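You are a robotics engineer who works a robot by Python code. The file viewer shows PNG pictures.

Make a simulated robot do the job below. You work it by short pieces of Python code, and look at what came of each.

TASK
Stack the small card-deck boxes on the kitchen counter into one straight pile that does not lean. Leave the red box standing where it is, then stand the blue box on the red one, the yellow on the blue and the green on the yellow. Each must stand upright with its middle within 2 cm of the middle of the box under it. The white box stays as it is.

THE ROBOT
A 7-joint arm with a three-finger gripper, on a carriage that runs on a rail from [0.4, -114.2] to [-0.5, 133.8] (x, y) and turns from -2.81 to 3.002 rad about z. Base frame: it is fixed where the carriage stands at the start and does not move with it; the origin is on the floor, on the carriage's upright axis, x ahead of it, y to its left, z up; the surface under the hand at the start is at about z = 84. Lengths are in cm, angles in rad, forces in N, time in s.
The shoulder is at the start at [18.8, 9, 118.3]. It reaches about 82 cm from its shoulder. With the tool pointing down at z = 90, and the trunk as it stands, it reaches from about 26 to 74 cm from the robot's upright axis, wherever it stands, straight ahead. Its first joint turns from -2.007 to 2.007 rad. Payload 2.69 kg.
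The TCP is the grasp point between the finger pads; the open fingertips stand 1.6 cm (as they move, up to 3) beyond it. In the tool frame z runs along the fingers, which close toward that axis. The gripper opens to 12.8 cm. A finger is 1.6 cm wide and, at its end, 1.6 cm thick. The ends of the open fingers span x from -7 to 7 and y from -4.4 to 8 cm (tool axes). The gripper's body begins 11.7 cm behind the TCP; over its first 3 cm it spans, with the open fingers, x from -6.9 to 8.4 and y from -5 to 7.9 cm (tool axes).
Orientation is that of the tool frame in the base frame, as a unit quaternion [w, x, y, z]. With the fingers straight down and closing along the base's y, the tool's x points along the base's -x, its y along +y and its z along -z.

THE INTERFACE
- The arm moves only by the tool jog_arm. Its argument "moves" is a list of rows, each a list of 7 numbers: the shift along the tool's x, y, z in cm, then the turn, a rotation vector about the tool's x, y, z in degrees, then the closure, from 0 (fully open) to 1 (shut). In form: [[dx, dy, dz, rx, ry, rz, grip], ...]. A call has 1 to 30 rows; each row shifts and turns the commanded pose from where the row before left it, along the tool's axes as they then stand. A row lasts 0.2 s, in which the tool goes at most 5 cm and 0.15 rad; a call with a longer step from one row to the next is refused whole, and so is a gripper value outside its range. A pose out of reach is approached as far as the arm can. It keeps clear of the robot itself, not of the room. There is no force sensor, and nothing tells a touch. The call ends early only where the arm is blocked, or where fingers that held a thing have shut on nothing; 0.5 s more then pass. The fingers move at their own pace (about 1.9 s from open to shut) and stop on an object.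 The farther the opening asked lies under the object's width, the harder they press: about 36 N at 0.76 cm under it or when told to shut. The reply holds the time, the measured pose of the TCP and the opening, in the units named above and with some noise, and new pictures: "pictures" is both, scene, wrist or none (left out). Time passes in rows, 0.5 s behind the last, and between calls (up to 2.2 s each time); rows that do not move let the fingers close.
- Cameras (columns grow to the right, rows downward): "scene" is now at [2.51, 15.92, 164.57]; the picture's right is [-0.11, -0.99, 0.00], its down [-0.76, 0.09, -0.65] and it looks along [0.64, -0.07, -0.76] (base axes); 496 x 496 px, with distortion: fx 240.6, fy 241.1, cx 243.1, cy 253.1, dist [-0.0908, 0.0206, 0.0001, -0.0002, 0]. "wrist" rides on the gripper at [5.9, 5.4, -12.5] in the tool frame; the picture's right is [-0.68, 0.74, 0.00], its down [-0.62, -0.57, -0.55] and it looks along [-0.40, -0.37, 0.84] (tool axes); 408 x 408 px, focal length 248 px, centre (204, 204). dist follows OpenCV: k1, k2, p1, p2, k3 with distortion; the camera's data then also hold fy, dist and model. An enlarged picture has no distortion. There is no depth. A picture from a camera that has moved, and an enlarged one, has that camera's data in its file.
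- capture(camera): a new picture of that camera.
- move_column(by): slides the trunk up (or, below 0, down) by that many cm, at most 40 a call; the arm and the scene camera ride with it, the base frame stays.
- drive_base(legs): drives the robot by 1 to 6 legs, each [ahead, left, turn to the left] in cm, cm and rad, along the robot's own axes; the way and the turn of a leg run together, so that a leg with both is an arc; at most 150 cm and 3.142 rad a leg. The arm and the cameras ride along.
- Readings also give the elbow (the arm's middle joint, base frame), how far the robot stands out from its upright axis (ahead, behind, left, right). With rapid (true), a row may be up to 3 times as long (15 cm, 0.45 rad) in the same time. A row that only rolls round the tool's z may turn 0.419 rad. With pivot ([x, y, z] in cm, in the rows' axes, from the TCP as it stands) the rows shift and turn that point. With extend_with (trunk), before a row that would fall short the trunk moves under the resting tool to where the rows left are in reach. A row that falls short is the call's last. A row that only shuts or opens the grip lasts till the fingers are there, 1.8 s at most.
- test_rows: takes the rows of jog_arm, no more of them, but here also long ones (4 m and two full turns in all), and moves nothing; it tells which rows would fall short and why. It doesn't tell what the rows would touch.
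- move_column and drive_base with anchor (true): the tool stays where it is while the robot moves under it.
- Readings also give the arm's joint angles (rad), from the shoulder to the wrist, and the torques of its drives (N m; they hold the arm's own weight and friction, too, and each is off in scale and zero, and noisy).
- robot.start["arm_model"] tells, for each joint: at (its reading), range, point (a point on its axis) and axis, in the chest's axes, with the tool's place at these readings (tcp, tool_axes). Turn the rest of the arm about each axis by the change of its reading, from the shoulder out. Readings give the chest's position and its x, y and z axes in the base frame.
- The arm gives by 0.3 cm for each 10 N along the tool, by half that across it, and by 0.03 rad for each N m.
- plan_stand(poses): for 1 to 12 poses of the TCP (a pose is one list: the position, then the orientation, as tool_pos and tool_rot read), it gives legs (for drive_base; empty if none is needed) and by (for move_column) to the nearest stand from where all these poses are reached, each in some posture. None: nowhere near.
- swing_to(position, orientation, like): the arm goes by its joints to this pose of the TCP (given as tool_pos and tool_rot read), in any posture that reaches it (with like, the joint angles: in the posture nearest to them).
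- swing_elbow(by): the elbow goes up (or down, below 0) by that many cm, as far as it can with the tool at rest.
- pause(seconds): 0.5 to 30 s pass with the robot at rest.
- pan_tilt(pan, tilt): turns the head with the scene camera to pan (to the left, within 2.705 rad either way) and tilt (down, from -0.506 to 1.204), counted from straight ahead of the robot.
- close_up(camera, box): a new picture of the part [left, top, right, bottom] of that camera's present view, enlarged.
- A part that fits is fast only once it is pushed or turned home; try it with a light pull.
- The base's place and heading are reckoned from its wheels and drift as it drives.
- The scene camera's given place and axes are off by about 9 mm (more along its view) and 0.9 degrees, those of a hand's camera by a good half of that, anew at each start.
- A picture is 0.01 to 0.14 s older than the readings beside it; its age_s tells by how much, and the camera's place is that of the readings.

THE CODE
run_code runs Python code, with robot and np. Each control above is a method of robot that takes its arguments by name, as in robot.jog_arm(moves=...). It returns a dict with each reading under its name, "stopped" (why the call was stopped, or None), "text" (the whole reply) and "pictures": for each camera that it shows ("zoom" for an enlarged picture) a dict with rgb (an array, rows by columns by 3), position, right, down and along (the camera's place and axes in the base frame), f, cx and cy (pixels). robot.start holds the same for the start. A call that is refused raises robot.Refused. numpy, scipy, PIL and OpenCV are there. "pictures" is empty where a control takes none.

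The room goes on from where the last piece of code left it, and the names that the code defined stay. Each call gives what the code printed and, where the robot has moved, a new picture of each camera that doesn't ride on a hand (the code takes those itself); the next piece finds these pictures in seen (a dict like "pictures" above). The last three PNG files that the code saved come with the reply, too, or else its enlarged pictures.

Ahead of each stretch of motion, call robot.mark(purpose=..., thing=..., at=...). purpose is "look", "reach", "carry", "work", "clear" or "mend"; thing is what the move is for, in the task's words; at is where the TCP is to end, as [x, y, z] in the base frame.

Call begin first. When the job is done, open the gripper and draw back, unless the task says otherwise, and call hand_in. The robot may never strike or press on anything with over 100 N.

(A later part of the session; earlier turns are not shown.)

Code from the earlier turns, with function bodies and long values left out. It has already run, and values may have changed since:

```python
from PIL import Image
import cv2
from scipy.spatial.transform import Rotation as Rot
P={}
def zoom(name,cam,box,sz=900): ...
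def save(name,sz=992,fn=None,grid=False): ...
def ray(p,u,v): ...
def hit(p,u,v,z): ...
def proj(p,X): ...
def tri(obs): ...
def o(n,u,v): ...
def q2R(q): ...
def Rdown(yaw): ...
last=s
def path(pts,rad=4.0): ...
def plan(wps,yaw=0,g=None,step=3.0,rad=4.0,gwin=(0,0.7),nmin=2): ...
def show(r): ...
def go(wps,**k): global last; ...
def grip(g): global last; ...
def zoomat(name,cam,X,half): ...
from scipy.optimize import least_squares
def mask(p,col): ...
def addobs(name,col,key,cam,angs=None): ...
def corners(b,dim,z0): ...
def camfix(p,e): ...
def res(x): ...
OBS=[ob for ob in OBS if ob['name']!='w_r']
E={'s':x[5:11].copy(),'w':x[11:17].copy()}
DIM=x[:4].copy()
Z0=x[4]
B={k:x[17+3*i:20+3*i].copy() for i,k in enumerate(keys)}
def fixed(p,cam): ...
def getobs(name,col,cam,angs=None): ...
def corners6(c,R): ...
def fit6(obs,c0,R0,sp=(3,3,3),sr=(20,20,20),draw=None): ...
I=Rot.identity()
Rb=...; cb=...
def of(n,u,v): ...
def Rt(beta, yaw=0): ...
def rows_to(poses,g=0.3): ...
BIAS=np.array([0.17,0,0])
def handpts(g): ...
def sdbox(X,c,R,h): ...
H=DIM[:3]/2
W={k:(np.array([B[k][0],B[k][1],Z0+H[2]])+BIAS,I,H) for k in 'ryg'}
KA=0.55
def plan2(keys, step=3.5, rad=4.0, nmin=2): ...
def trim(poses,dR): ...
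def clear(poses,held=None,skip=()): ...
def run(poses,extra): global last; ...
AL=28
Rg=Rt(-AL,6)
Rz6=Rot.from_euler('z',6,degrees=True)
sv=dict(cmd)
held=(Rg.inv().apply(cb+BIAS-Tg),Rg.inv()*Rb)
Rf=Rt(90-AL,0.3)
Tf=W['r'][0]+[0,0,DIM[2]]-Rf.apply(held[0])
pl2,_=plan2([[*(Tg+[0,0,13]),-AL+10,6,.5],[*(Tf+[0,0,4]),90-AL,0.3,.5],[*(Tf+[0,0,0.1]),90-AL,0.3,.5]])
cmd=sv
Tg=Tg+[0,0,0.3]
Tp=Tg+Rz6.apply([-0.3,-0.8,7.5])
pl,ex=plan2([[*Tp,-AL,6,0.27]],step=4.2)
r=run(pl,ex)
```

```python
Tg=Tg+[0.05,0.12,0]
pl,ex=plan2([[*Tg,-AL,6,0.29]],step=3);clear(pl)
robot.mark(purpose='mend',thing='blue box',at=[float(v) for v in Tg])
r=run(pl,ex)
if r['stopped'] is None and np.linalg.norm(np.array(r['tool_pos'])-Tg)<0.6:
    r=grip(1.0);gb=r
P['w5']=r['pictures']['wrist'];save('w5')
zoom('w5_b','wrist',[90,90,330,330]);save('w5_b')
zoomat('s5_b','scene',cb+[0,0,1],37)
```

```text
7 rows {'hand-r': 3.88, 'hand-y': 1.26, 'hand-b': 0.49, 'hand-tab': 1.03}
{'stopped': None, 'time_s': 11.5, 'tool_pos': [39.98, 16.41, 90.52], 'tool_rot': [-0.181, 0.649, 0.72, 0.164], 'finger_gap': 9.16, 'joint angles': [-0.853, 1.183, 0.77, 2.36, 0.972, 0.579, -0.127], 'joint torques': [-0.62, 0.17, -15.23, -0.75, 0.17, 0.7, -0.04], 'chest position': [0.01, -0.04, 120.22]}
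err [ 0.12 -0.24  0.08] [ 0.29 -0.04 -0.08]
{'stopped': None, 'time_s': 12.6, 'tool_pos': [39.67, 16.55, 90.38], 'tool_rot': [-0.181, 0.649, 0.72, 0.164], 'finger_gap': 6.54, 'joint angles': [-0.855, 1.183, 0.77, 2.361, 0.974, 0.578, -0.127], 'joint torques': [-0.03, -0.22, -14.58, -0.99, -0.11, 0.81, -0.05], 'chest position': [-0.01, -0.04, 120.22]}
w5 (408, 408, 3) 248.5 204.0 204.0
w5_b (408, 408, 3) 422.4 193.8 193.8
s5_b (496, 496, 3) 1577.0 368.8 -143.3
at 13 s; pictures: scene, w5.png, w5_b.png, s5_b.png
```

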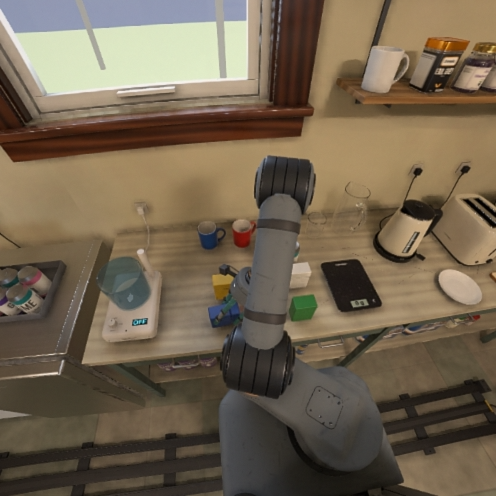

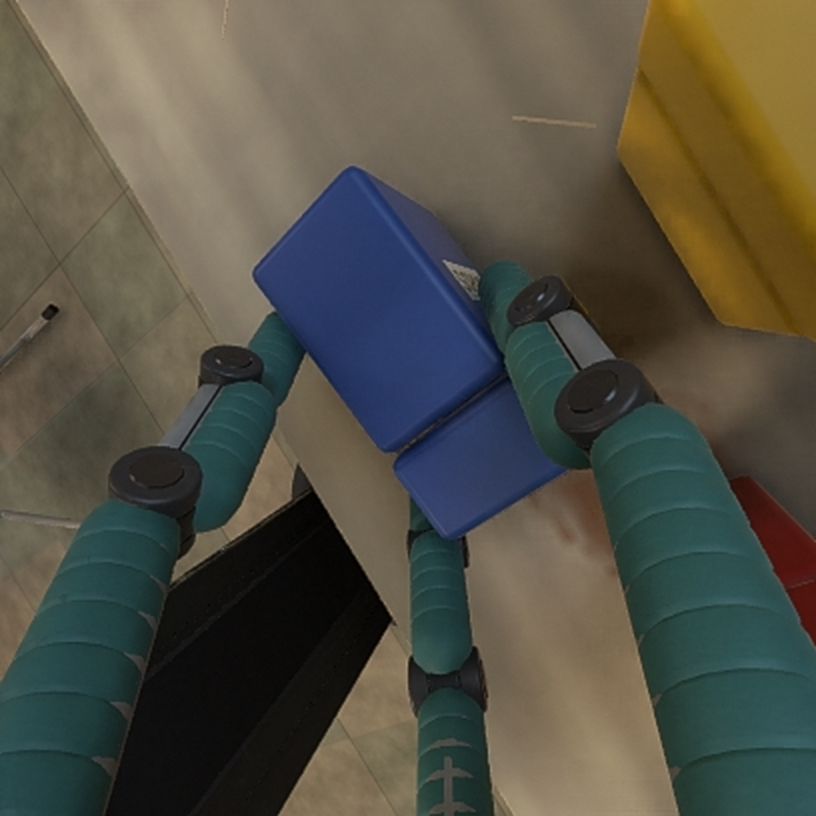

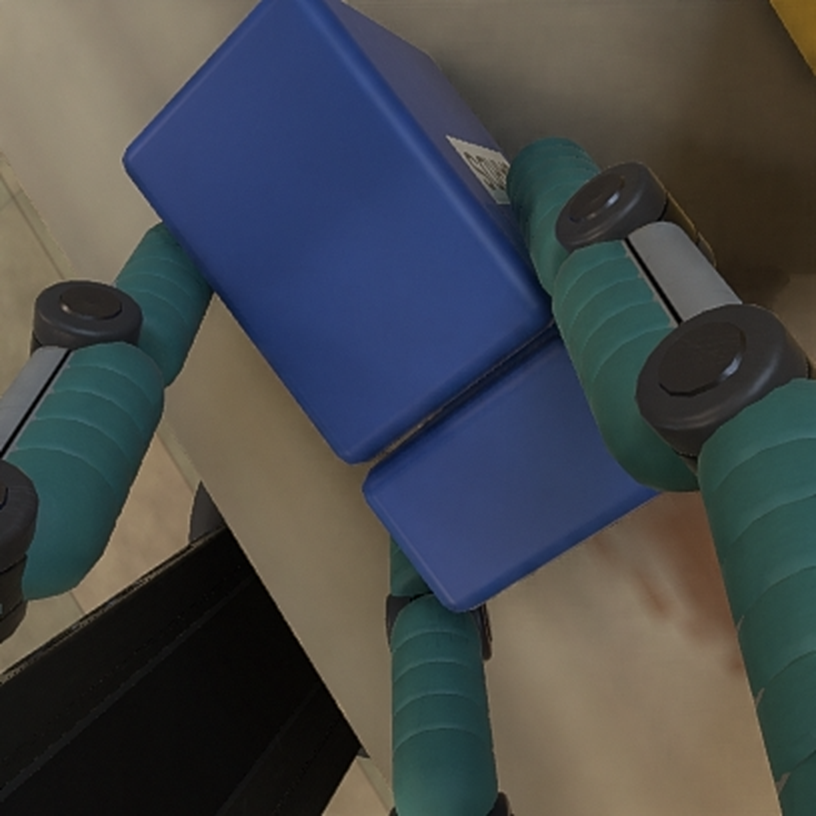

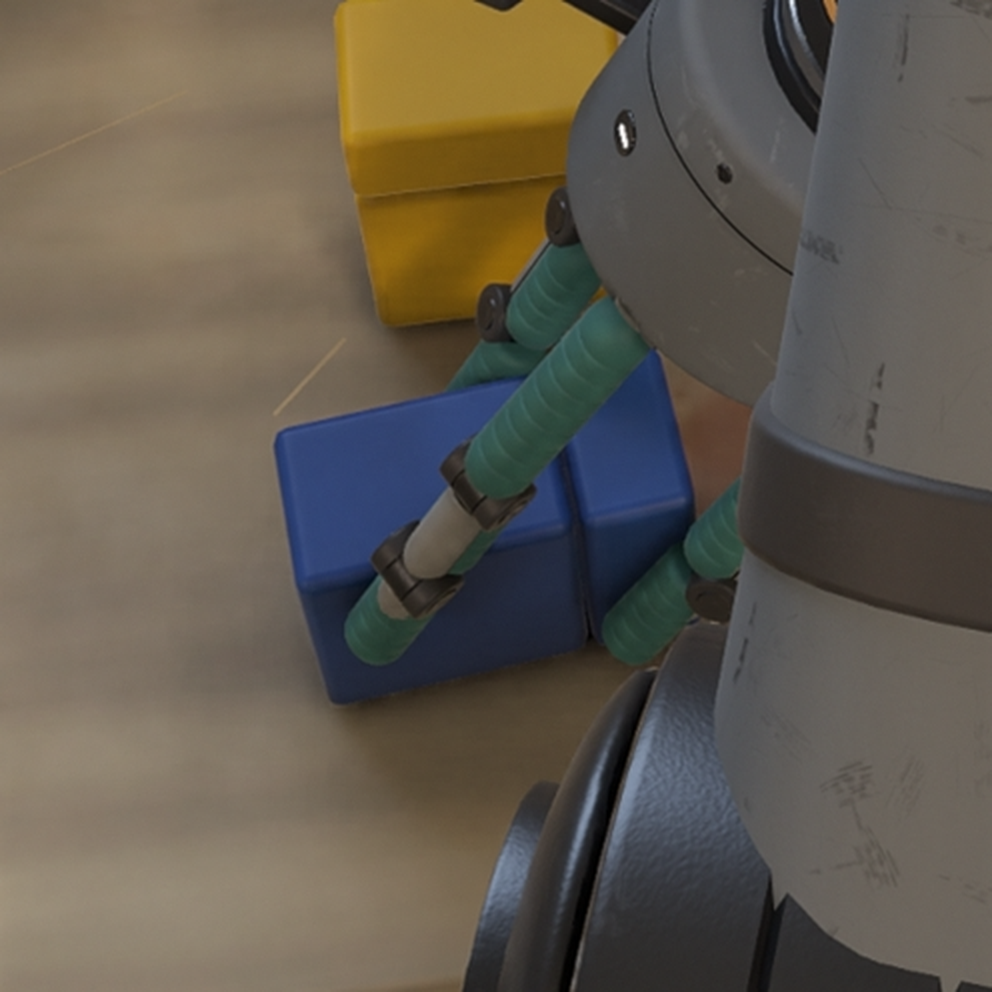

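```python
robot.mark(purpose='mend',thing='blue box',at=[float(v) for v in Tg+[0,0,2]])
pl,ex=plan2([[*(Tg+[0,0,2]),-AL,6,1.0]],step=4)
r=run(pl,ex)
zoom('w6_b','wrist',[90,90,330,330])
Image.fromarray(np.hstack([P['w5_b']['rgb'],P['w6_b']['rgb'],cv2.absdiff(P['w5_b']['rgb'],P['w6_b']['rgb'])*2])).save('d.png')
zoom('w6_c','wrist',[100,70,320,290])
zoomat('s6_b','scene',cb+[0,0,3],37)
c6,R6=fit6([getobs('w6_c','b','w',np.arange(62,320,5)),getobs('s6_b','b','s',np.arange(80,260,5))],cb+[0.2,0,2],Rb,draw='f1')
Rm=q2R(r['tool_rot']);held=(Rm.inv().apply(c6-r['tool_pos']),Rm.inv()*R6);print(held[0])
```

```text
{'stopped': None, 'time_s': 13.7, 'tool_pos': [39.81, 16.53, 92.32], 'tool_rot': [-0.181, 0.649, 0.721, 0.163], 'finger_gap': 6.54, 'joint angles': [-0.812, 1.129, 0.688, 2.4, 0.913, 0.599, -0.058], 'joint torques': [0.1, -0.22, -14.54, -1.58, 0.0, 1.04, -0.05], 'chest position': [-0.01, -0.04, 120.22]}
err [-0.05 -0.12 -0.12] [0.19 0.01 0.02]
s6_b (496, 496, 3) 1578.9 369.0 -130.4
centre [40.67 17.69 89.92] rot [-1.16  2.68 -0.31] med res 0.016967652014314993
[-0.2   0.97  2.61]
at 14 s; pictures: scene, d.png, s6_b.png, f1.png
```

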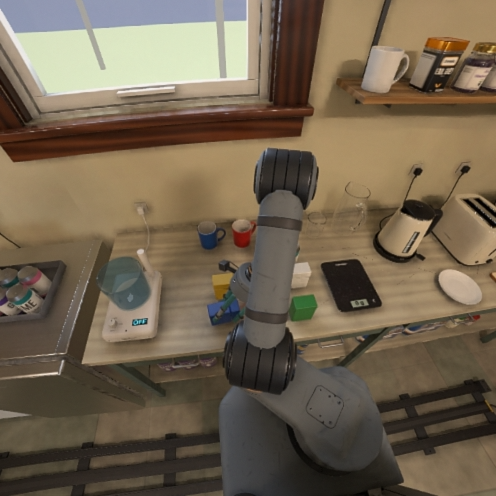

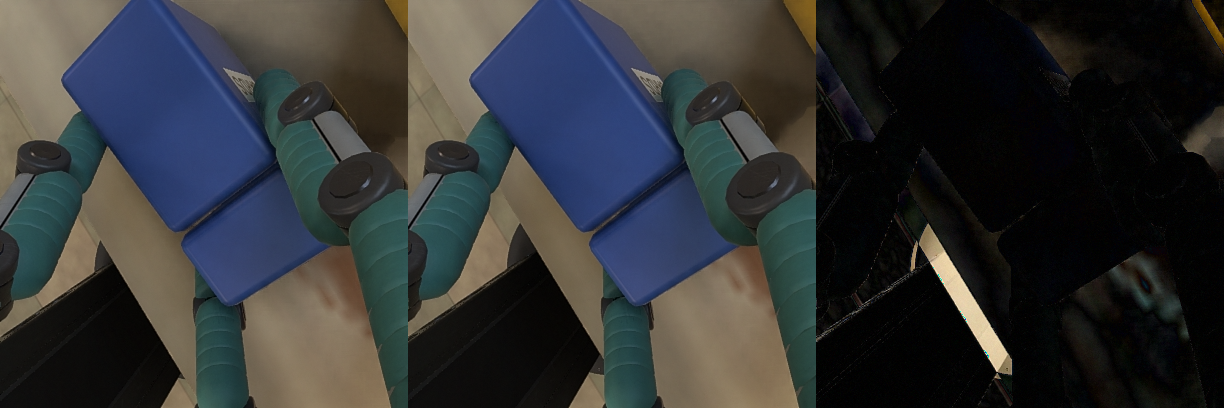

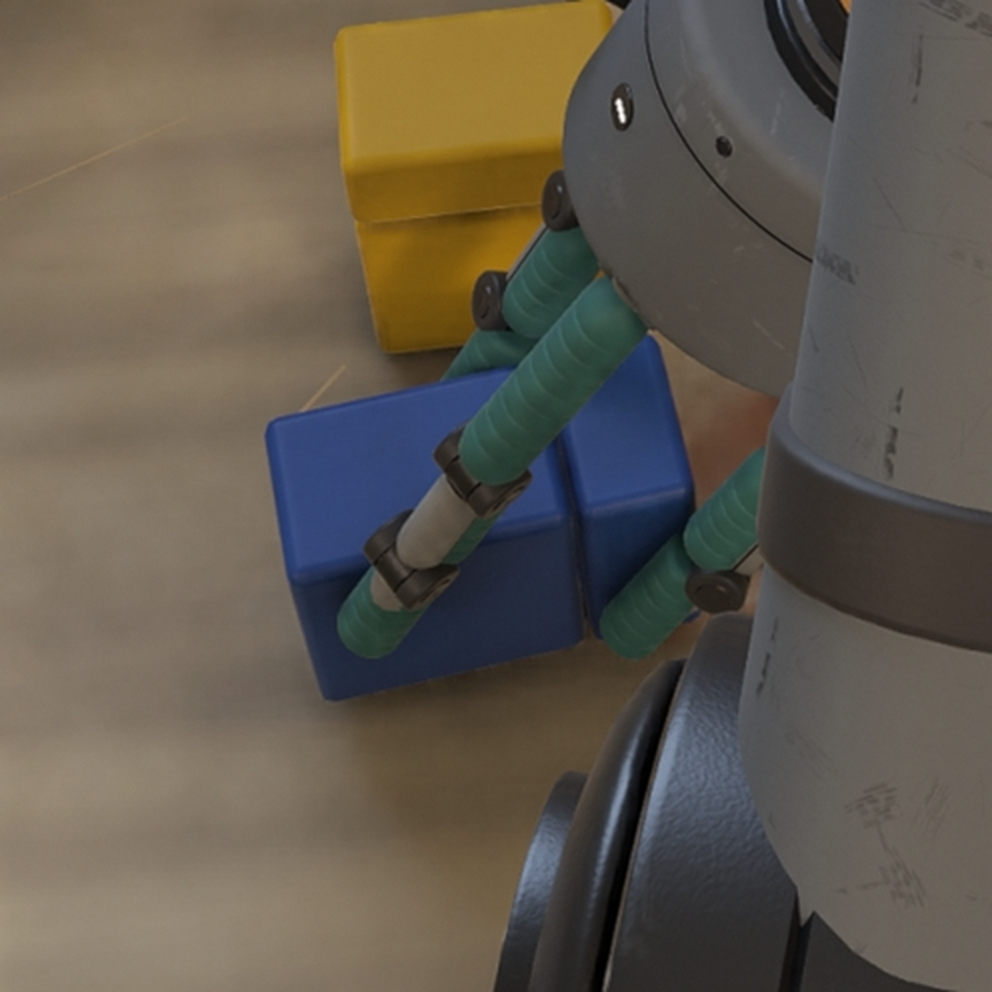

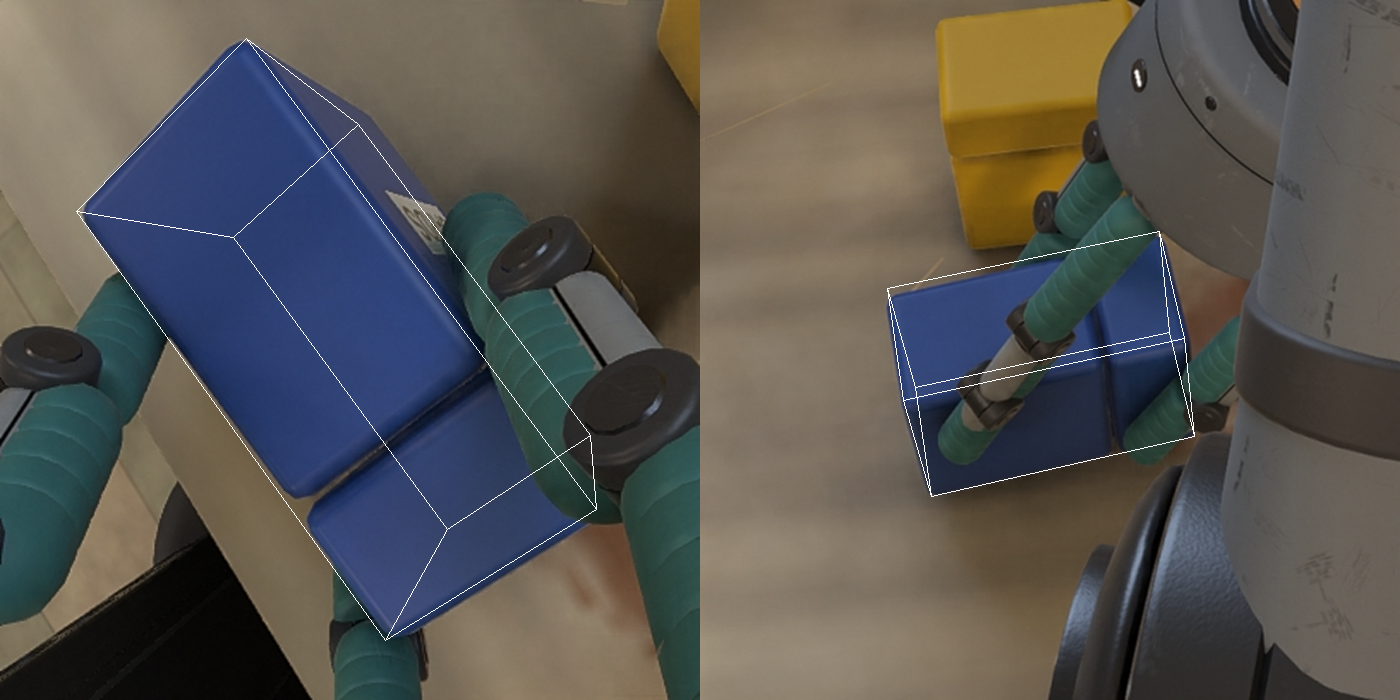

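```python
cmd['p']=cmd['p']+[-0.02,-0.16,-0.01]
Tga=Tg+[-0.02,-0.16,-0.01]
held=(Rg.inv().apply(np.array([40.72,17.66,Z0+H[1]])-Tga),Rg.inv()*Rz6*Rot.from_euler('x',90,degrees=True));print(held[0])
Tf=W['r'][0]+[0,0,DIM[2]]-Rf.apply(held[0]);print(Tf)
pl,ex=plan2([[*(Tga+[0.5,0,13]),-AL+12,6,1],[*(Tf+[0,0,4.5]),90-AL,0.3,1],[*(Tf+[0,0,1.5]),90-AL,0.3,1]],step=3.3,rad=[7,2.5]);clear(pl,held,skip='b')
robot.mark(purpose='carry',thing='blue box',at=[float(v) for v in Tf])
r=run(pl,ex)
P['w7']=r['pictures']['wrist'];save('w7')
zoom('w7_b','wrist',[90,90,330,330])
Image.fromarray(np.hstack([P['w5_b']['rgb'],P['w7_b']['rgb'],cv2.absdiff(P['w5_b']['rgb'],P['w7_b']['rgb'])])).save('d.png')
zoomat('s7','scene',[45,5,95],37)
```

```text
[-0.16  0.99  2.59]
[ 44.03   7.12 100.23]
20 rows {'hand-r': 2.62, 'hand-y': 2.71, 'hand-hum': 4.51, 'hand-tab': 3.73, 'box-r': 1.5, 'box-y': 3.84, 'box-tab': 2.14}
{'stopped': None, 'time_s': 18.0, 'tool_pos': [43.99, 7.18, 101.88], 'tool_rot': [0.363, 0.604, 0.61, -0.362], 'finger_gap': 6.54, 'joint angles': [-1.171, 0.672, 0.892, 1.883, -1.386, 1.511, 2.361], 'joint torques': [-0.44, 0.1, -18.96, -2.93, -0.83, 1.25, -0.07], 'chest position': [-0.0, -0.0, 120.26]}
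err [-0.04  0.06  0.15] [0.31 0.18 0.16]
w7 (408, 408, 3) 248.5 204.0 204.0
s7 (496, 496, 3) 1592.3 127.6 14.3
at 18 s; pictures: scene, w7.png, d.png, s7.png
```

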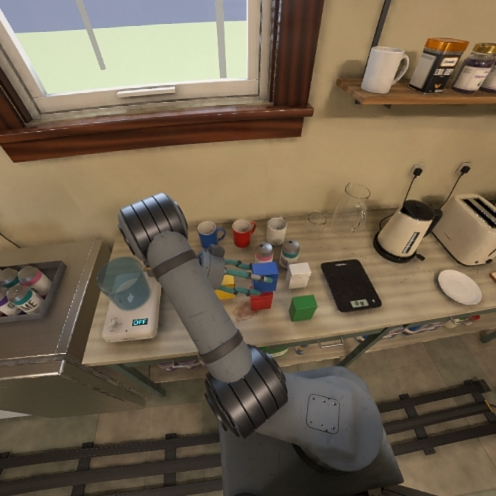

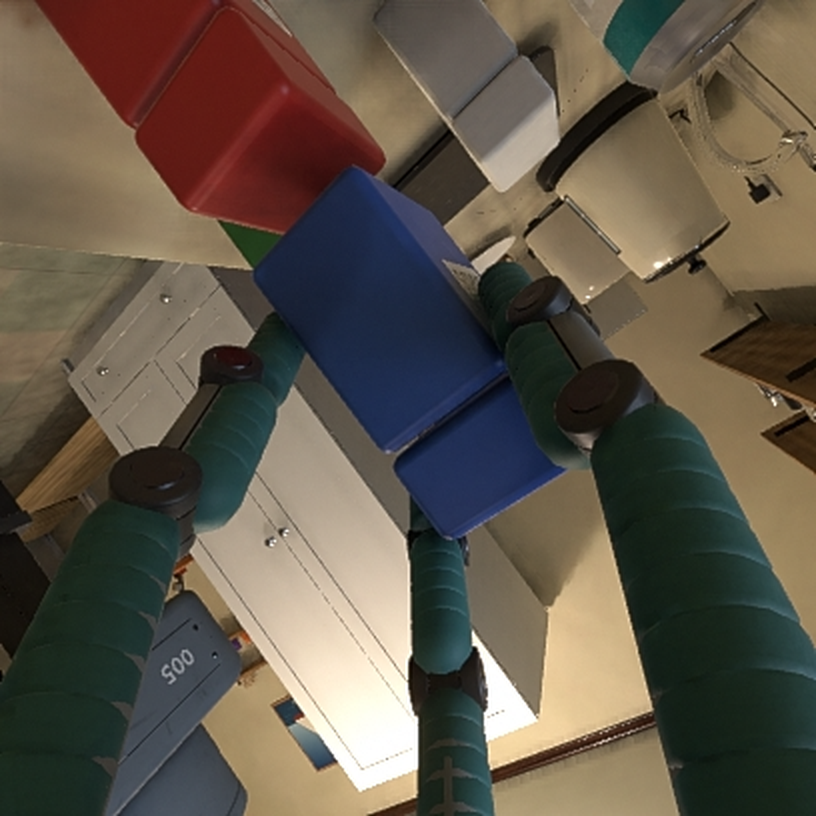

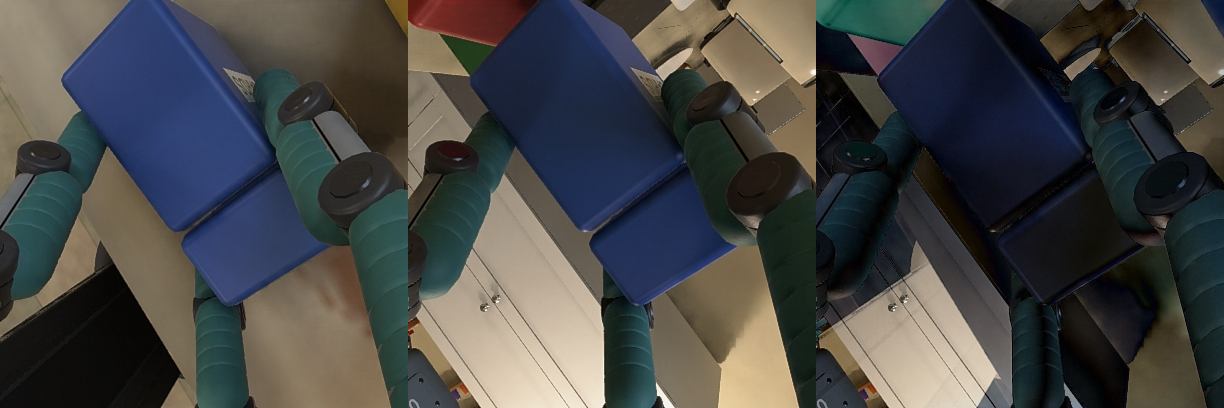

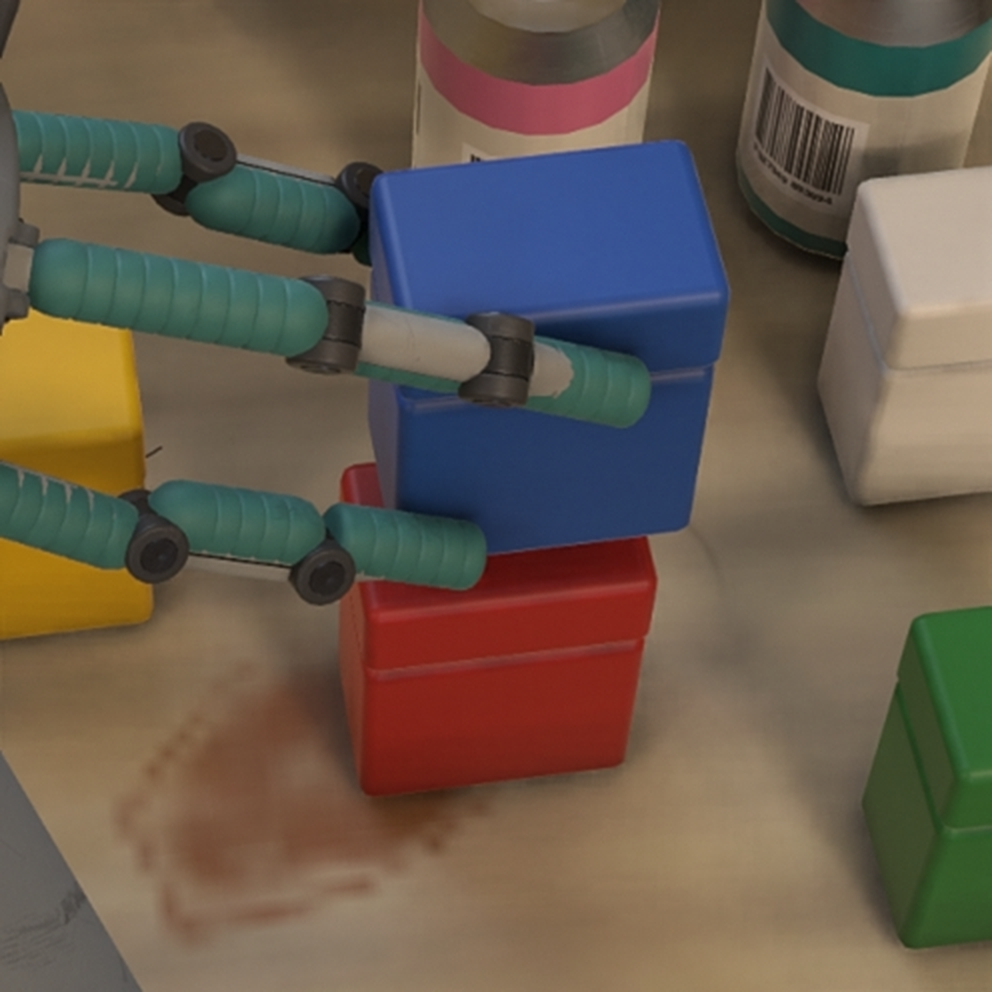

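```python
zoom('w7_c','wrist',[100,70,320,290]);zoom('w7_r','wrist',[10,0,230,220])
ob_b=[getobs('w7_c','b','w',np.r_[np.arange(62,140,5),np.arange(180,320,5)]),getobs('s7','b','s',np.r_[np.arange(-180,82,5)])]
ob_r=[getobs('w7_r','r','w',np.r_[np.arange(-40,30,5),np.arange(108,140,5)]),getobs('s7','r','s',np.arange(-10,260,5))]
cr,Rr=fit6(ob_r,W['r'][0],I,sr=(.1,.1,5),draw='f1')
c7,R7=fit6(ob_b,W['r'][0]+[0,0,11.3],I,draw='f2')
c7b,R7b=fit6(ob_b,W['r'][0]+[0,0,11.3],I,sr=(.1,.1,5))
print(c7-cr,c7b-cr)
```

```text
centre [44.94  4.64 88.61] rot [-0.02 -4.78  1.  ] med res 0.022361166460339976
centre [ 45.42   4.12 100.55] rot [0.46 5.06 2.83] med res 0.024563079580724456
centre [ 45.39   4.13 100.57] rot [0.05 4.72 2.5 ] med res 0.032064100283540786
[ 0.48 -0.52 11.94] [ 0.46 -0.51 11.96]
at 18 s; pictures: f1.png, f2.png
```

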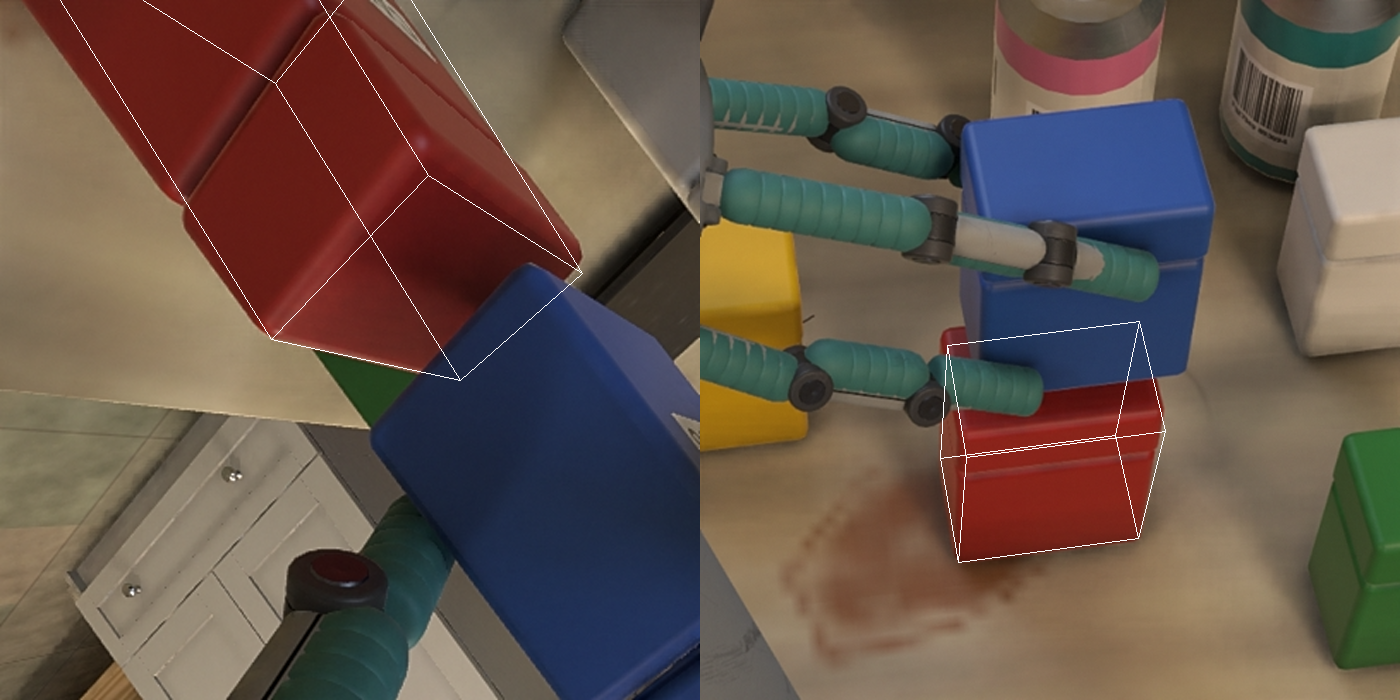

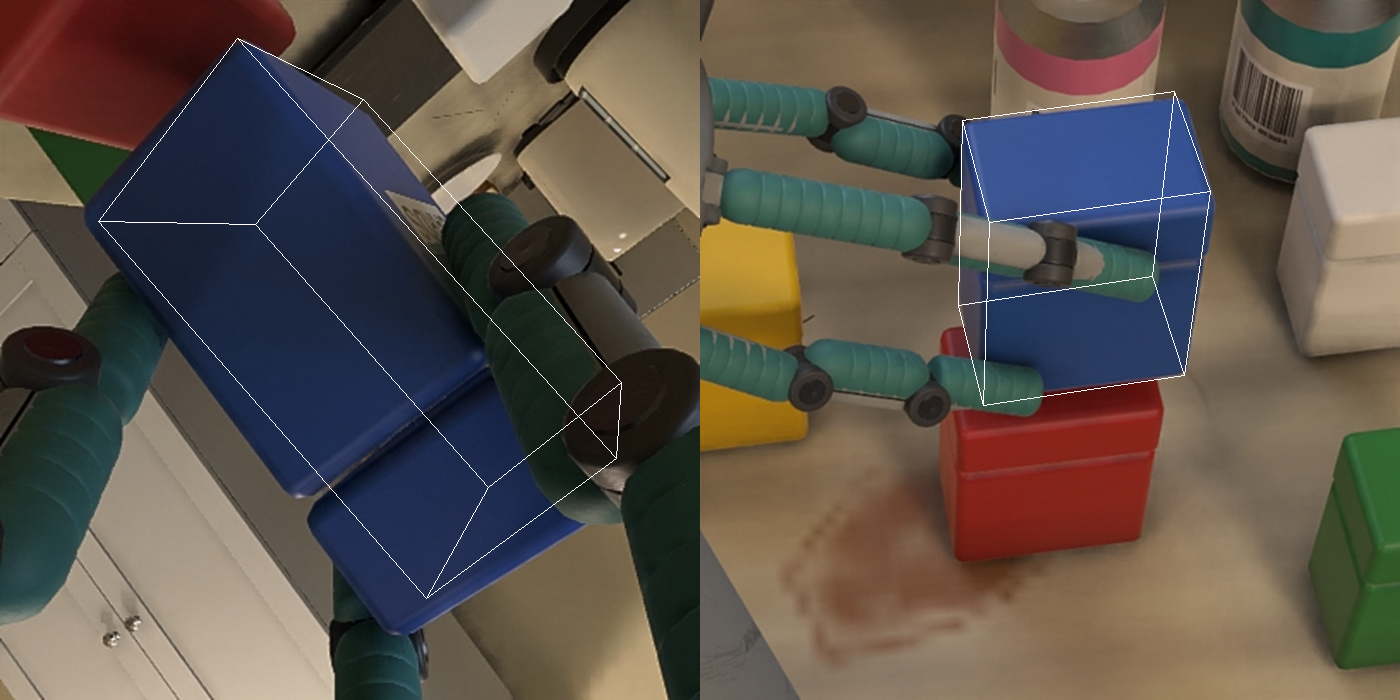

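```python
addobs('s3_b','b','L','s');addobs('w3_b2','b','L','w',np.arange(-190,45,6));addobs('w4_b','b','L','w',np.arange(10,330,6))
addobs('w2_b','b','G','w',np.r_[np.arange(-130,-40,6),np.arange(62,122,6)]);addobs('s2','b','G','s',np.arange(-90,185,6))
for ob in ob_b: ob['key']='H';OBS.append(ob)
for ob in ob_r: ob['key']='r';OBS.append(ob)
addobs('w6_c','b','H6','w',np.arange(62,320,6));addobs('s6_b','b','H6','s',np.arange(80,260,6))
def gid(n):
    import re
    m=re.match(r'([sw])(\d*)',n);return m.group(1)+(m.group(2) or '0')
# bodies: centre, rotation, resting half height index (None = free)
BD={k:(np.array([B[k][0],B[k][1],89.3]),I,2) for k in 'byrg'}
BD.update(L=(cb,Rz6*Rot.from_euler('x',90,degrees=True),1),G=(np.array([39.6,26.85,89.3]),I,2),H=(np.array([45,4.7,100.6]),I,None),H6=(cb+[0.2,0,2],Rz6*Rot.from_euler('x',90,degrees=True),None))
def shape(d):
    a,b,h,r,ox,dy,dx,oz=d
    return np.array([[i*(a/2-r),j*(b/2-r),z] for i in(-1,1) for j in(-1,1) for z in(-h/2+r,h/2-2.75-r)]+[[ox+i*(a/2-r+dx),j*(b/2-r+dy),z+oz*i] for i in(-1,1) for j in(-1,1) for z in(h/2-2.65+r,h/2-r)])
def bundle():
    ks=list(BD);gs=sorted({gid(o['name']) for o in OBS});nb=21+6*len(ks)
    def pose(x,k):
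        i=21+6*ks.index(k);return BD[k][0]+x[i:i+3],Rot.from_rotvec(x[i+3:i+6],degrees=True)*BD[k][1]
    def rs(x,raw=False):
        d=x[:8];z0=x[8];Ee={'s':x[9:15],'w':x[15:21]};S=shape(d);out=[];C={};pri=[]
        for k in ks:
            c,R=pose(x,k);C[k]=R.apply(S)+c;i=21+6*ks.index(k)
            if BD[k][2] is not None:
                lev=BD[k][3] if len(BD[k])>3 else 0
                pri+=[[(c[2]-z0-d[BD[k][2]]/2-lev*d[2])/(0.02+0.05*lev)],x[i+3:i+5]/(0.05+0.5*lev)]
            else: pri+=[x[i+3:i+6]/3]
        for ob in OBS:
            j=nb+6*gs.index(gid(ob['name']));c,M=camfix(P[ob['name']],Ee[ob['cam']]+x[j:j+6])
            out.append((((C[ob['key']]-c)@M@ob['N'].T).max(0)+d[3]))
        if raw: return out
        e=np.concatenate(out)/0.08;e=np.sign(e)*np.sqrt(np.log1p(e*e))
        pri+=[Ee['s'][:3]/[.6,.6,1.5],Ee['s'][3:]/0.55,Ee['w'][:3]/[.3,.3,.6],Ee['w'][3:]/0.3,[(z0-84)/0.5],d[4:]/0.2]
        for n,g in enumerate(gs): pri.append(x[nb+6*n:nb+6*n+6]/([.07]*3+[.1]*3))
        return np.concatenate([e]+pri)
    x0=np.r_[4.45,7.2,9.8,0.35,0,0,0,0,84.2,E['s'],E['w'],np.zeros(6*len(ks)+6*len(gs))]
    f=least_squares(rs,x0,max_nfev=30);x=f.x;sd=np.sqrt(np.diag(np.linalg.pinv(f.jac.T@f.jac)))
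    print('dim',x[:8],'z0',round(x[8],2),round(sd[8],2));print(x[9:15],x[15:21])
    O={}
    for n,k in enumerate(ks): O[k]=pose(x,k);print(k,O[k][0],x[24+6*n:27+6*n],'sd',sd[21+6*n:27+6*n])
    print({o['name']+o['key']:round(float(np.sqrt(np.mean(e**2))),2) for o,e in zip(OBS,rs(x,True))})
    E.update(s=x[9:15],w=x[15:21]);return O,x
O,xx=bundle()
def showobs(obs):
    ims=[]
    for ob in obs:
        im=P[ob['name']]['rgb'].copy();cv2.polylines(im,[ob['pts'].astype(np.int32)],True,(255,255,255),1);ims.append(cv2.resize(im,(400,400),interpolation=cv2.INTER_AREA))
    while len(ims)%4: ims.append(ims[0]*0)
    Image.fromarray(np.vstack([np.hstack(ims[i:i+4]) for i in range(0,len(ims),4)])).save('m.png')
showobs(OBS[10:])
```

```text
dim [ 4.45  7.03  9.77  0.38 -0.02  0.11  0.04 -0.  ] z0 84.0 0.12
[ 0.16  0.    3.77 -0.4  -0.    0.7 ] [ 0.13 -0.35  0.6  -0.35  0.05  0.06]
b [40.01 27.1  88.89] [0.01 0.01 0.32] sd [0.08 0.08 0.11 0.05 0.05 0.28]
y [51.02 17.16 88.88] [-0.02  0.01  0.33] sd [0.1  0.09 0.11 0.05 0.05 0.33]
r [45.11  5.14 88.88] [-0.   -0.02  0.3 ] sd [0.09 0.09 0.11 0.05 0.05 0.28]
g [39.17 -7.94 88.88] [-0.    0.    0.37] sd [0.11 0.13 0.11 0.05 0.05 0.37]
L [40.86 17.8  87.51] [-0.01  0.    0.06] sd [0.08 0.07 0.11 0.05 0.05 0.28]
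G [39.8  26.96 88.88] [ 0.01  0.   -1.34] sd [0.1  0.1  0.11 0.05 0.05 0.47]
H [ 45.15   4.56 100.84] [-0.83  1.05 -0.03] sd [0.09 0.09 0.09 0.37 0.39 0.48]
H6 [40.96 17.72 89.58] [-0.44  0.35  0.87] sd [0.1  0.1  0.12 0.45 0.53 0.42]
{'s_byb': 0.04, 's_byy': 0.02, 's1_gg': 0.01, 'w_bb': 0.01, 'w_yy': 0.01, 'w1_bb': 0.01, 'w1_rr': 0.02, 'w_gg': 0.02, 's1_gr': 0.01, 'w_rr': 0.01, 's3_bL': 0.02, 'w3_b2L': 0.02, 'w4_bL': 0.01, 'w2_bG': 0.06, 's2G': 0.06, 'w7_cH': 0.1, 's7H': 0.03, 'w7_rr': 0.09, 's7r': 1.1, 'w6_cH6': 0.02, 's6_bH6': 0.02}
at 18 s; pictures: m.png
```

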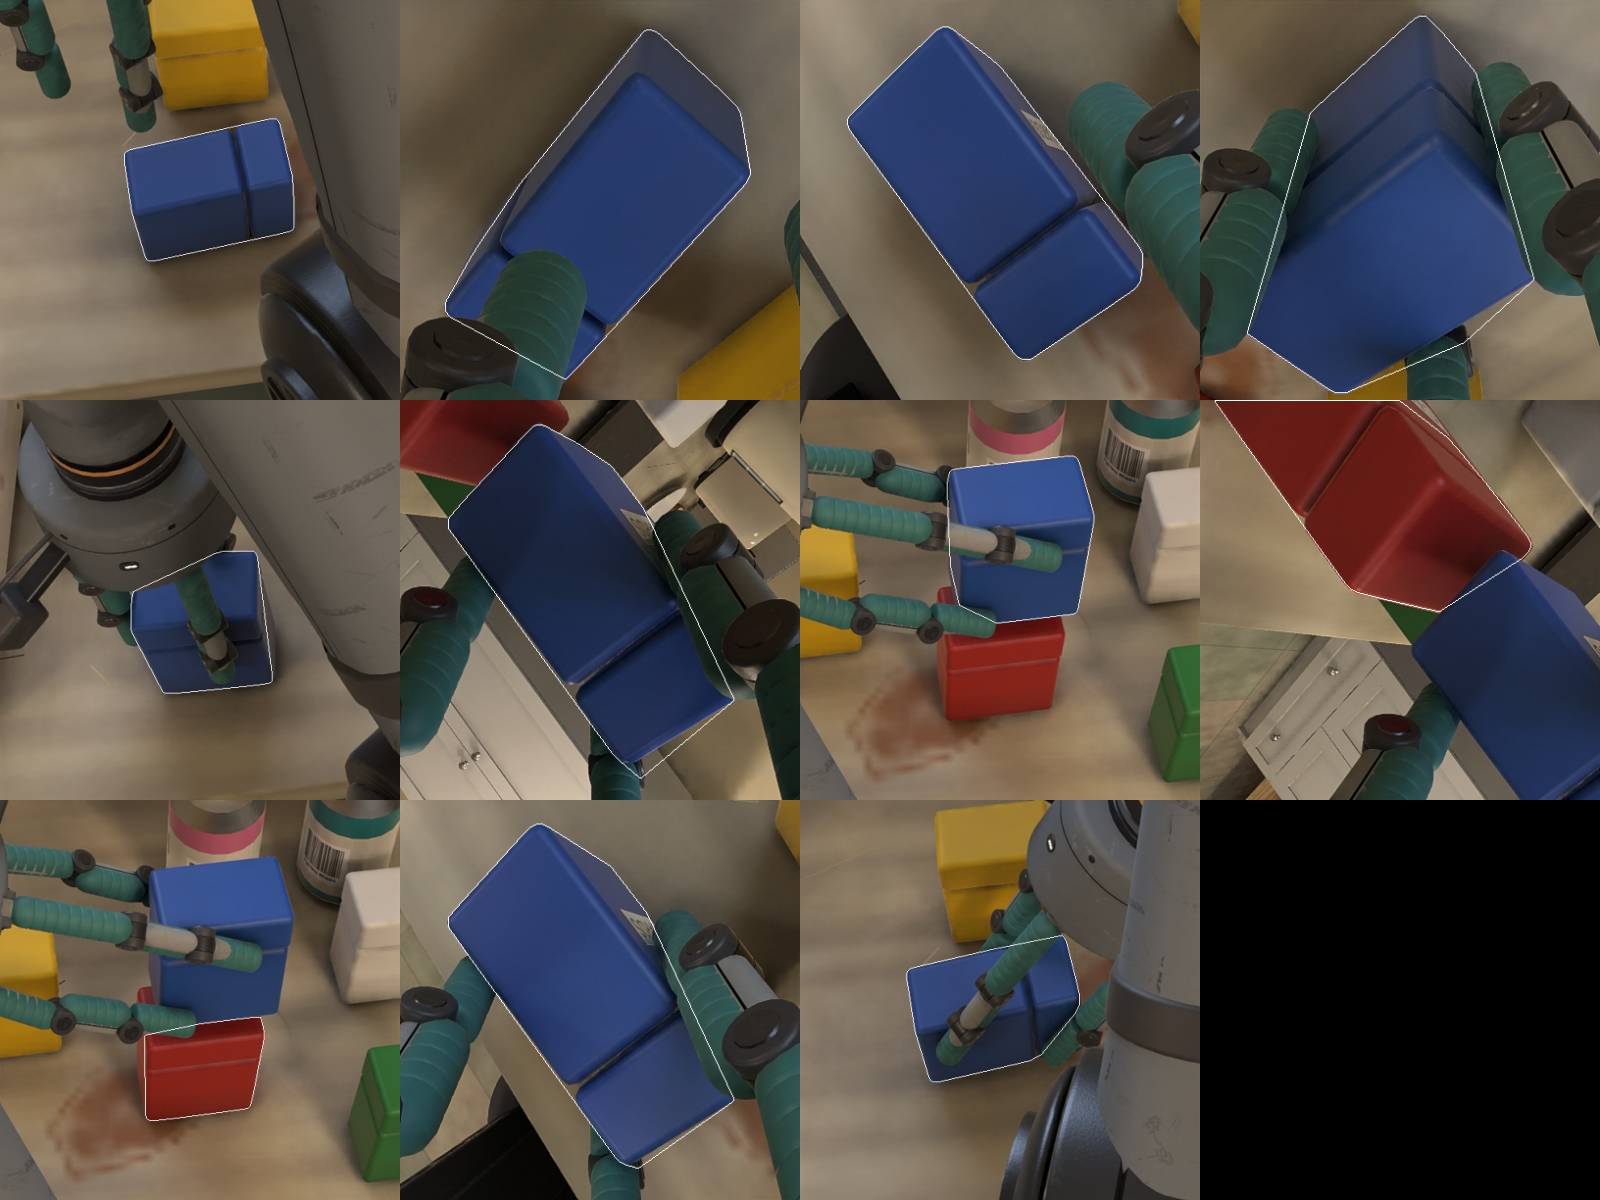

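```python
def redo(name,col,key,angs):
    global OBS
    OBS=[o for o in OBS if not(o['name']==name and o['key']==key)];addobs(name,col,key,name[0],angs)
_mask=mask
SB=[25]
def mask(p,col):
    hsv=cv2.cvtColor(cv2.GaussianBlur(p['rgb'],(3,3),0),cv2.COLOR_RGB2HSV).astype(int);Hh,S,V=hsv[...,0],hsv[...,1],hsv[...,2]
    m={'r':((Hh<6)|(Hh>165))&(S>125),'b':(Hh>103)&(Hh<135)&(S>SB[0])&(V>32),'y':(Hh>14)&(Hh<30)&(S>160)&(V>50),'g':(Hh>38)&(Hh<72)&(S>90)}[col]
    m=cv2.morphologyEx(m.astype(np.uint8),cv2.MORPH_OPEN,np.ones((3,3)));m=cv2.morphologyEx(m,cv2.MORPH_CLOSE,np.ones((9,9)))
    n,l,st,_=cv2.connectedComponentsWithStats(m);return l==1+np.argmax(st[1:,4])
SB[0]=45
redo('s7','r','r',np.arange(-10,172,6));redo('w7_c','b','H',np.arange(62,320,6));redo('s7','b','H',np.arange(-180,82,6))
redo('w7_r','r','r',np.r_[np.arange(-35,15,5),np.arange(108,145,5)])
SB[0]=25
O,xx=bundle();showobs(OBS[-4:]);print(O['H'][0]-O['r'][0])
```

```text
dim [ 4.46  7.05  9.78  0.38 -0.01  0.1   0.04 -0.  ] z0 84.01 0.12
[ 0.19  0.01  3.6  -0.37  0.04  0.79] [ 0.13 -0.31  0.55 -0.35 -0.    0.13]
b [40.   27.08 88.9 ] [0.01 0.01 0.21] sd [0.08 0.08 0.11 0.05 0.05 0.28]
y [51.02 17.09 88.9 ] [-0.02  0.01  0.23] sd [0.1  0.09 0.11 0.05 0.05 0.33]
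r [45.08  5.06 88.9 ] [-0.   -0.02  0.23] sd [0.09 0.09 0.11 0.05 0.05 0.28]
g [39.11 -8.02 88.9 ] [-0.   -0.    0.28] sd [0.11 0.13 0.11 0.05 0.05 0.37]
L [40.85 17.77 87.53] [-0.01  0.   -0.07] sd [0.08 0.07 0.11 0.05 0.05 0.28]
G [39.81 26.94 88.89] [ 0.01  0.   -1.44] sd [0.1  0.1  0.11 0.05 0.05 0.47]
H [ 45.13   4.48 100.84] [-0.66  0.86 -0.13] sd [0.09 0.09 0.09 0.34 0.34 0.48]
H6 [40.95 17.68 89.61] [-0.44  0.37  0.76] sd [0.1  0.09 0.12 0.45 0.53 0.42]
{'s_byb': 0.04, 's_byy': 0.02, 's1_gg': 0.01, 'w_bb': 0.01, 'w_yy': 0.01, 'w1_bb': 0.01, 'w1_rr': 0.02, 'w_gg': 0.02, 's1_gr': 0.01, 'w_rr': 0.01, 's3_bL': 0.02, 'w3_b2L': 0.02, 'w4_bL': 0.01, 'w2_bG': 0.06, 's2G': 0.06, 'w6_cH6': 0.02, 's6_bH6': 0.01, 's7r': 0.02, 'w7_cH': 0.09, 's7H': 0.02, 'w7_rr': 0.03}
[ 0.04 -0.58 11.94]
at 18 s; pictures: m.png
```

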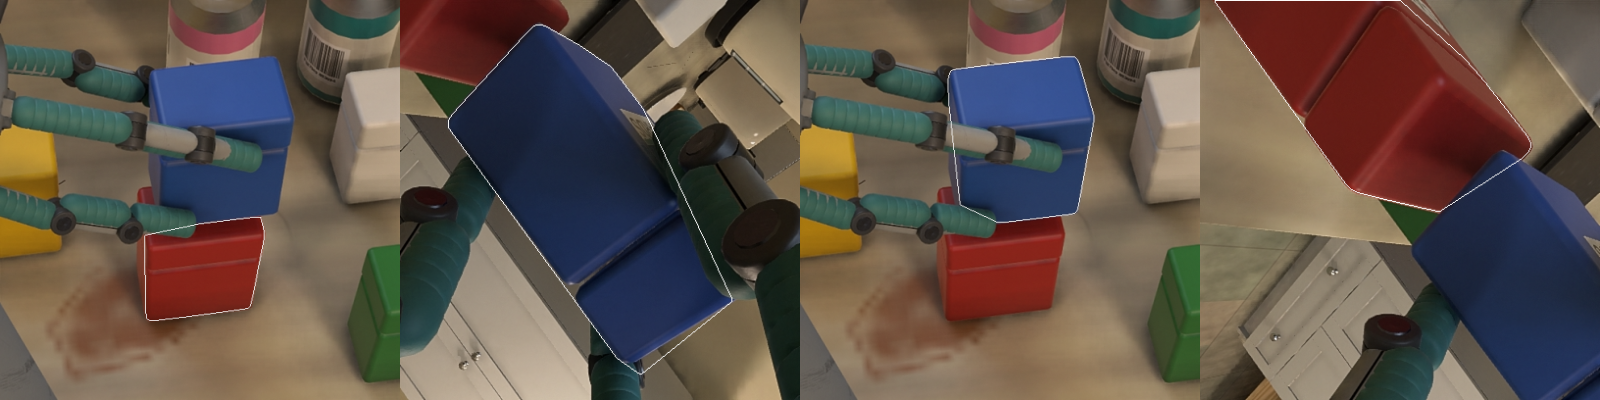

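```python
Z0=xx[8];DIM=np.array([4.52,7.2,9.78,0.38]);H=DIM[:3]/2
for k in 'ryg': W[k]=(O[k][0],I,H)
W['w']=(np.array([52.3,-9.9,88.9]),I,H);W['tab']=(np.array([60,0,Z0-5]),I,np.array([32,100,5]))
dR=Rot.from_rotvec([0.55,-0.8,0.3],degrees=True)
off=O['H'][0]-cmd['p'];tgt=O['r'][0]+[0,0,DIM[2]-0.04]
Tf=tgt-dR.apply(off);print(Tf,cmd['p'])
held=(cmd['R'].inv().apply(off),cmd['R'].inv()*O['H'][1])
pl,ex=plan2([[*(Tf+[0,0,1.0]),90-AL,0.3,1],[*Tf,90-AL,0.3,1]],step=1.0,rad=0.6);pl=trim(pl,dR);ex['trim']=dR;clear(pl,held,skip='b')
robot.mark(purpose='carry',thing='blue box',at=[float(v) for v in Tf])
r=run(pl,ex)
zoom('w8_r','wrist',[60,30,230,200]);save('w8_r')
zoomat('s8','scene',[45,5,95],37)
```

```text
[43.96  7.69 99.54] [ 44.03   7.12 101.73]
6 rows {'hand-r': 0.97, 'hand-y': 4.02, 'hand-hum': 3.24, 'box-r': -0.05, 'box-y': 5.04, 'box-g': 5.89}
{'stopped': None, 'time_s': 19.3, 'tool_pos': [43.97, 7.7, 99.92], 'tool_rot': [0.367, 0.609, 0.607, -0.356], 'finger_gap': 6.54, 'joint angles': [-1.18, 0.67, 0.955, 1.859, -1.381, 1.482, 2.424], 'joint torques': [-0.21, -0.19, -14.69, -3.12, 0.52, -0.29, 0.07], 'chest position': [0.02, -0.02, 120.36]}
err [0.01 0.01 0.38] [-0.01 -0.04 -0.28]
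w8_r (408, 408, 3) 596.3 345.6 417.6
s8 (496, 496, 3) 1592.3 127.6 14.3
at 19 s; pictures: scene, w8_r.png, s8.png
```

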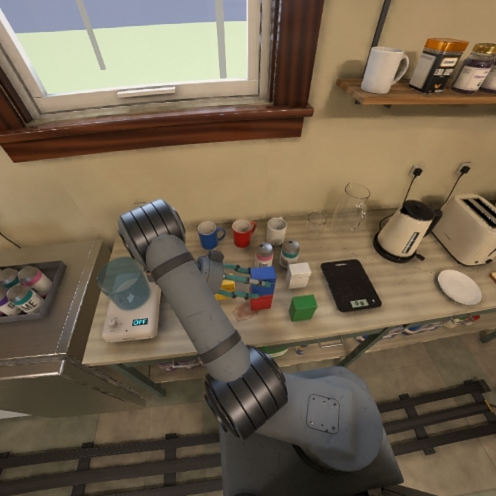

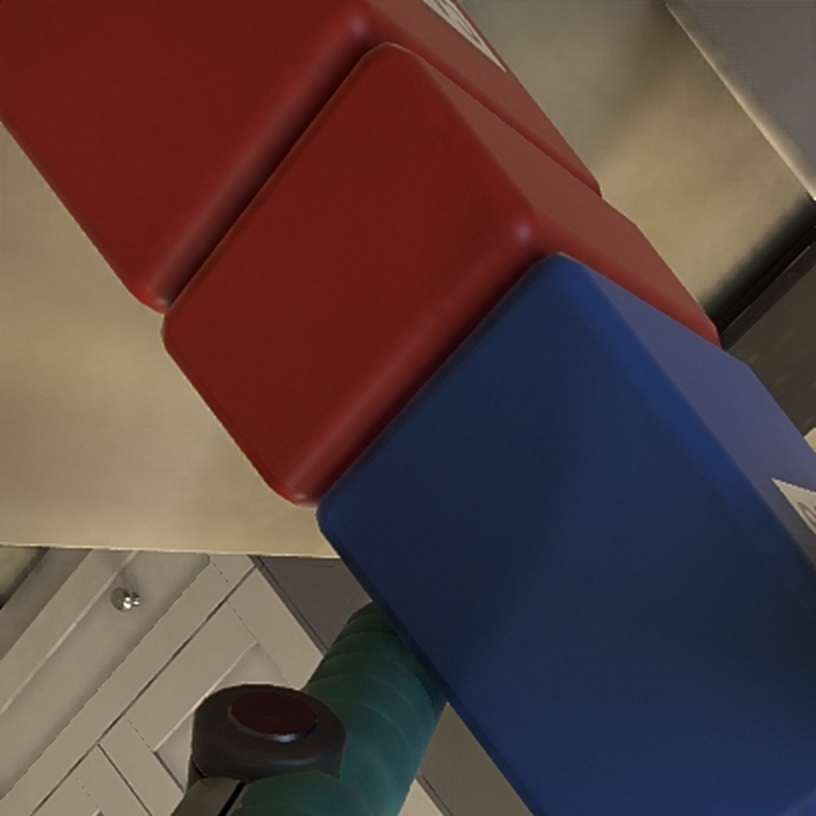

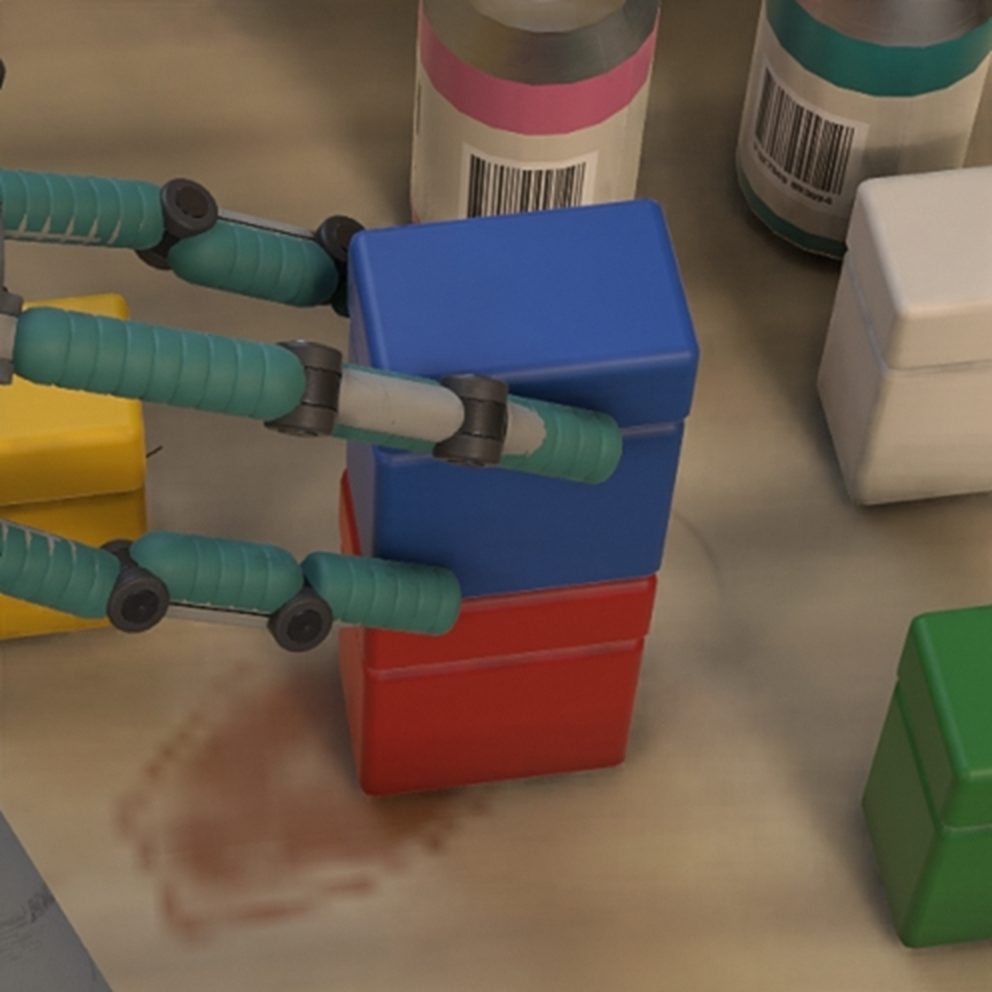

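```python
W['b']=(O['r'][0]+[0,0,DIM[2]],I,H)
BY=40;Ry=Rt(BY,0.25)
Ty=W['y'][0]+[-1.05,0,1.0]-Ry.apply([0,0,1.2]);print(Ty)
sv=dict(cmd);cmd['g']=0.25
keysY=[[43.7,17.5,101.5,56,0.25,0.25],[*(Ty+[-0.3,1.2,9]),BY+2,0.25,0.25],[*Ty,BY,0.25,0.28]]
pl,ex=plan2(keysY,step=3.0,rad=[3,3.5]);pl=trim(pl,I);ex['trim']=I;clear(pl)
print(robot.test_rows(moves=rows_to([(p,R) for p,R,g in pl]))['text'])
for p,R,g in pl: print(p)
cmd=sv
```

```text
[49.97 17.86 90.82]
12 rows {'hand-r': 0.81, 'hand-y': 0.63, 'hand-b': 0.75, 'hand-hum': 1.28, 'hand-tab': 1.26}
every row is in reach
[43.95  8.11 99.62]
[43.91  9.34 99.87]
[ 43.86  11.4  100.28]
[ 43.79  14.17 100.83]
[ 44.21  16.99 101.23]
[ 46.29  18.18 100.77]
[48.54 18.73 99.9 ]
[49.71 18.71 97.3 ]
[49.85 18.36 94.51]
[49.91 18.08 92.45]
[49.95 17.92 91.22]
[49.97 17.86 90.82]
at 19 s; pictures: scene
```

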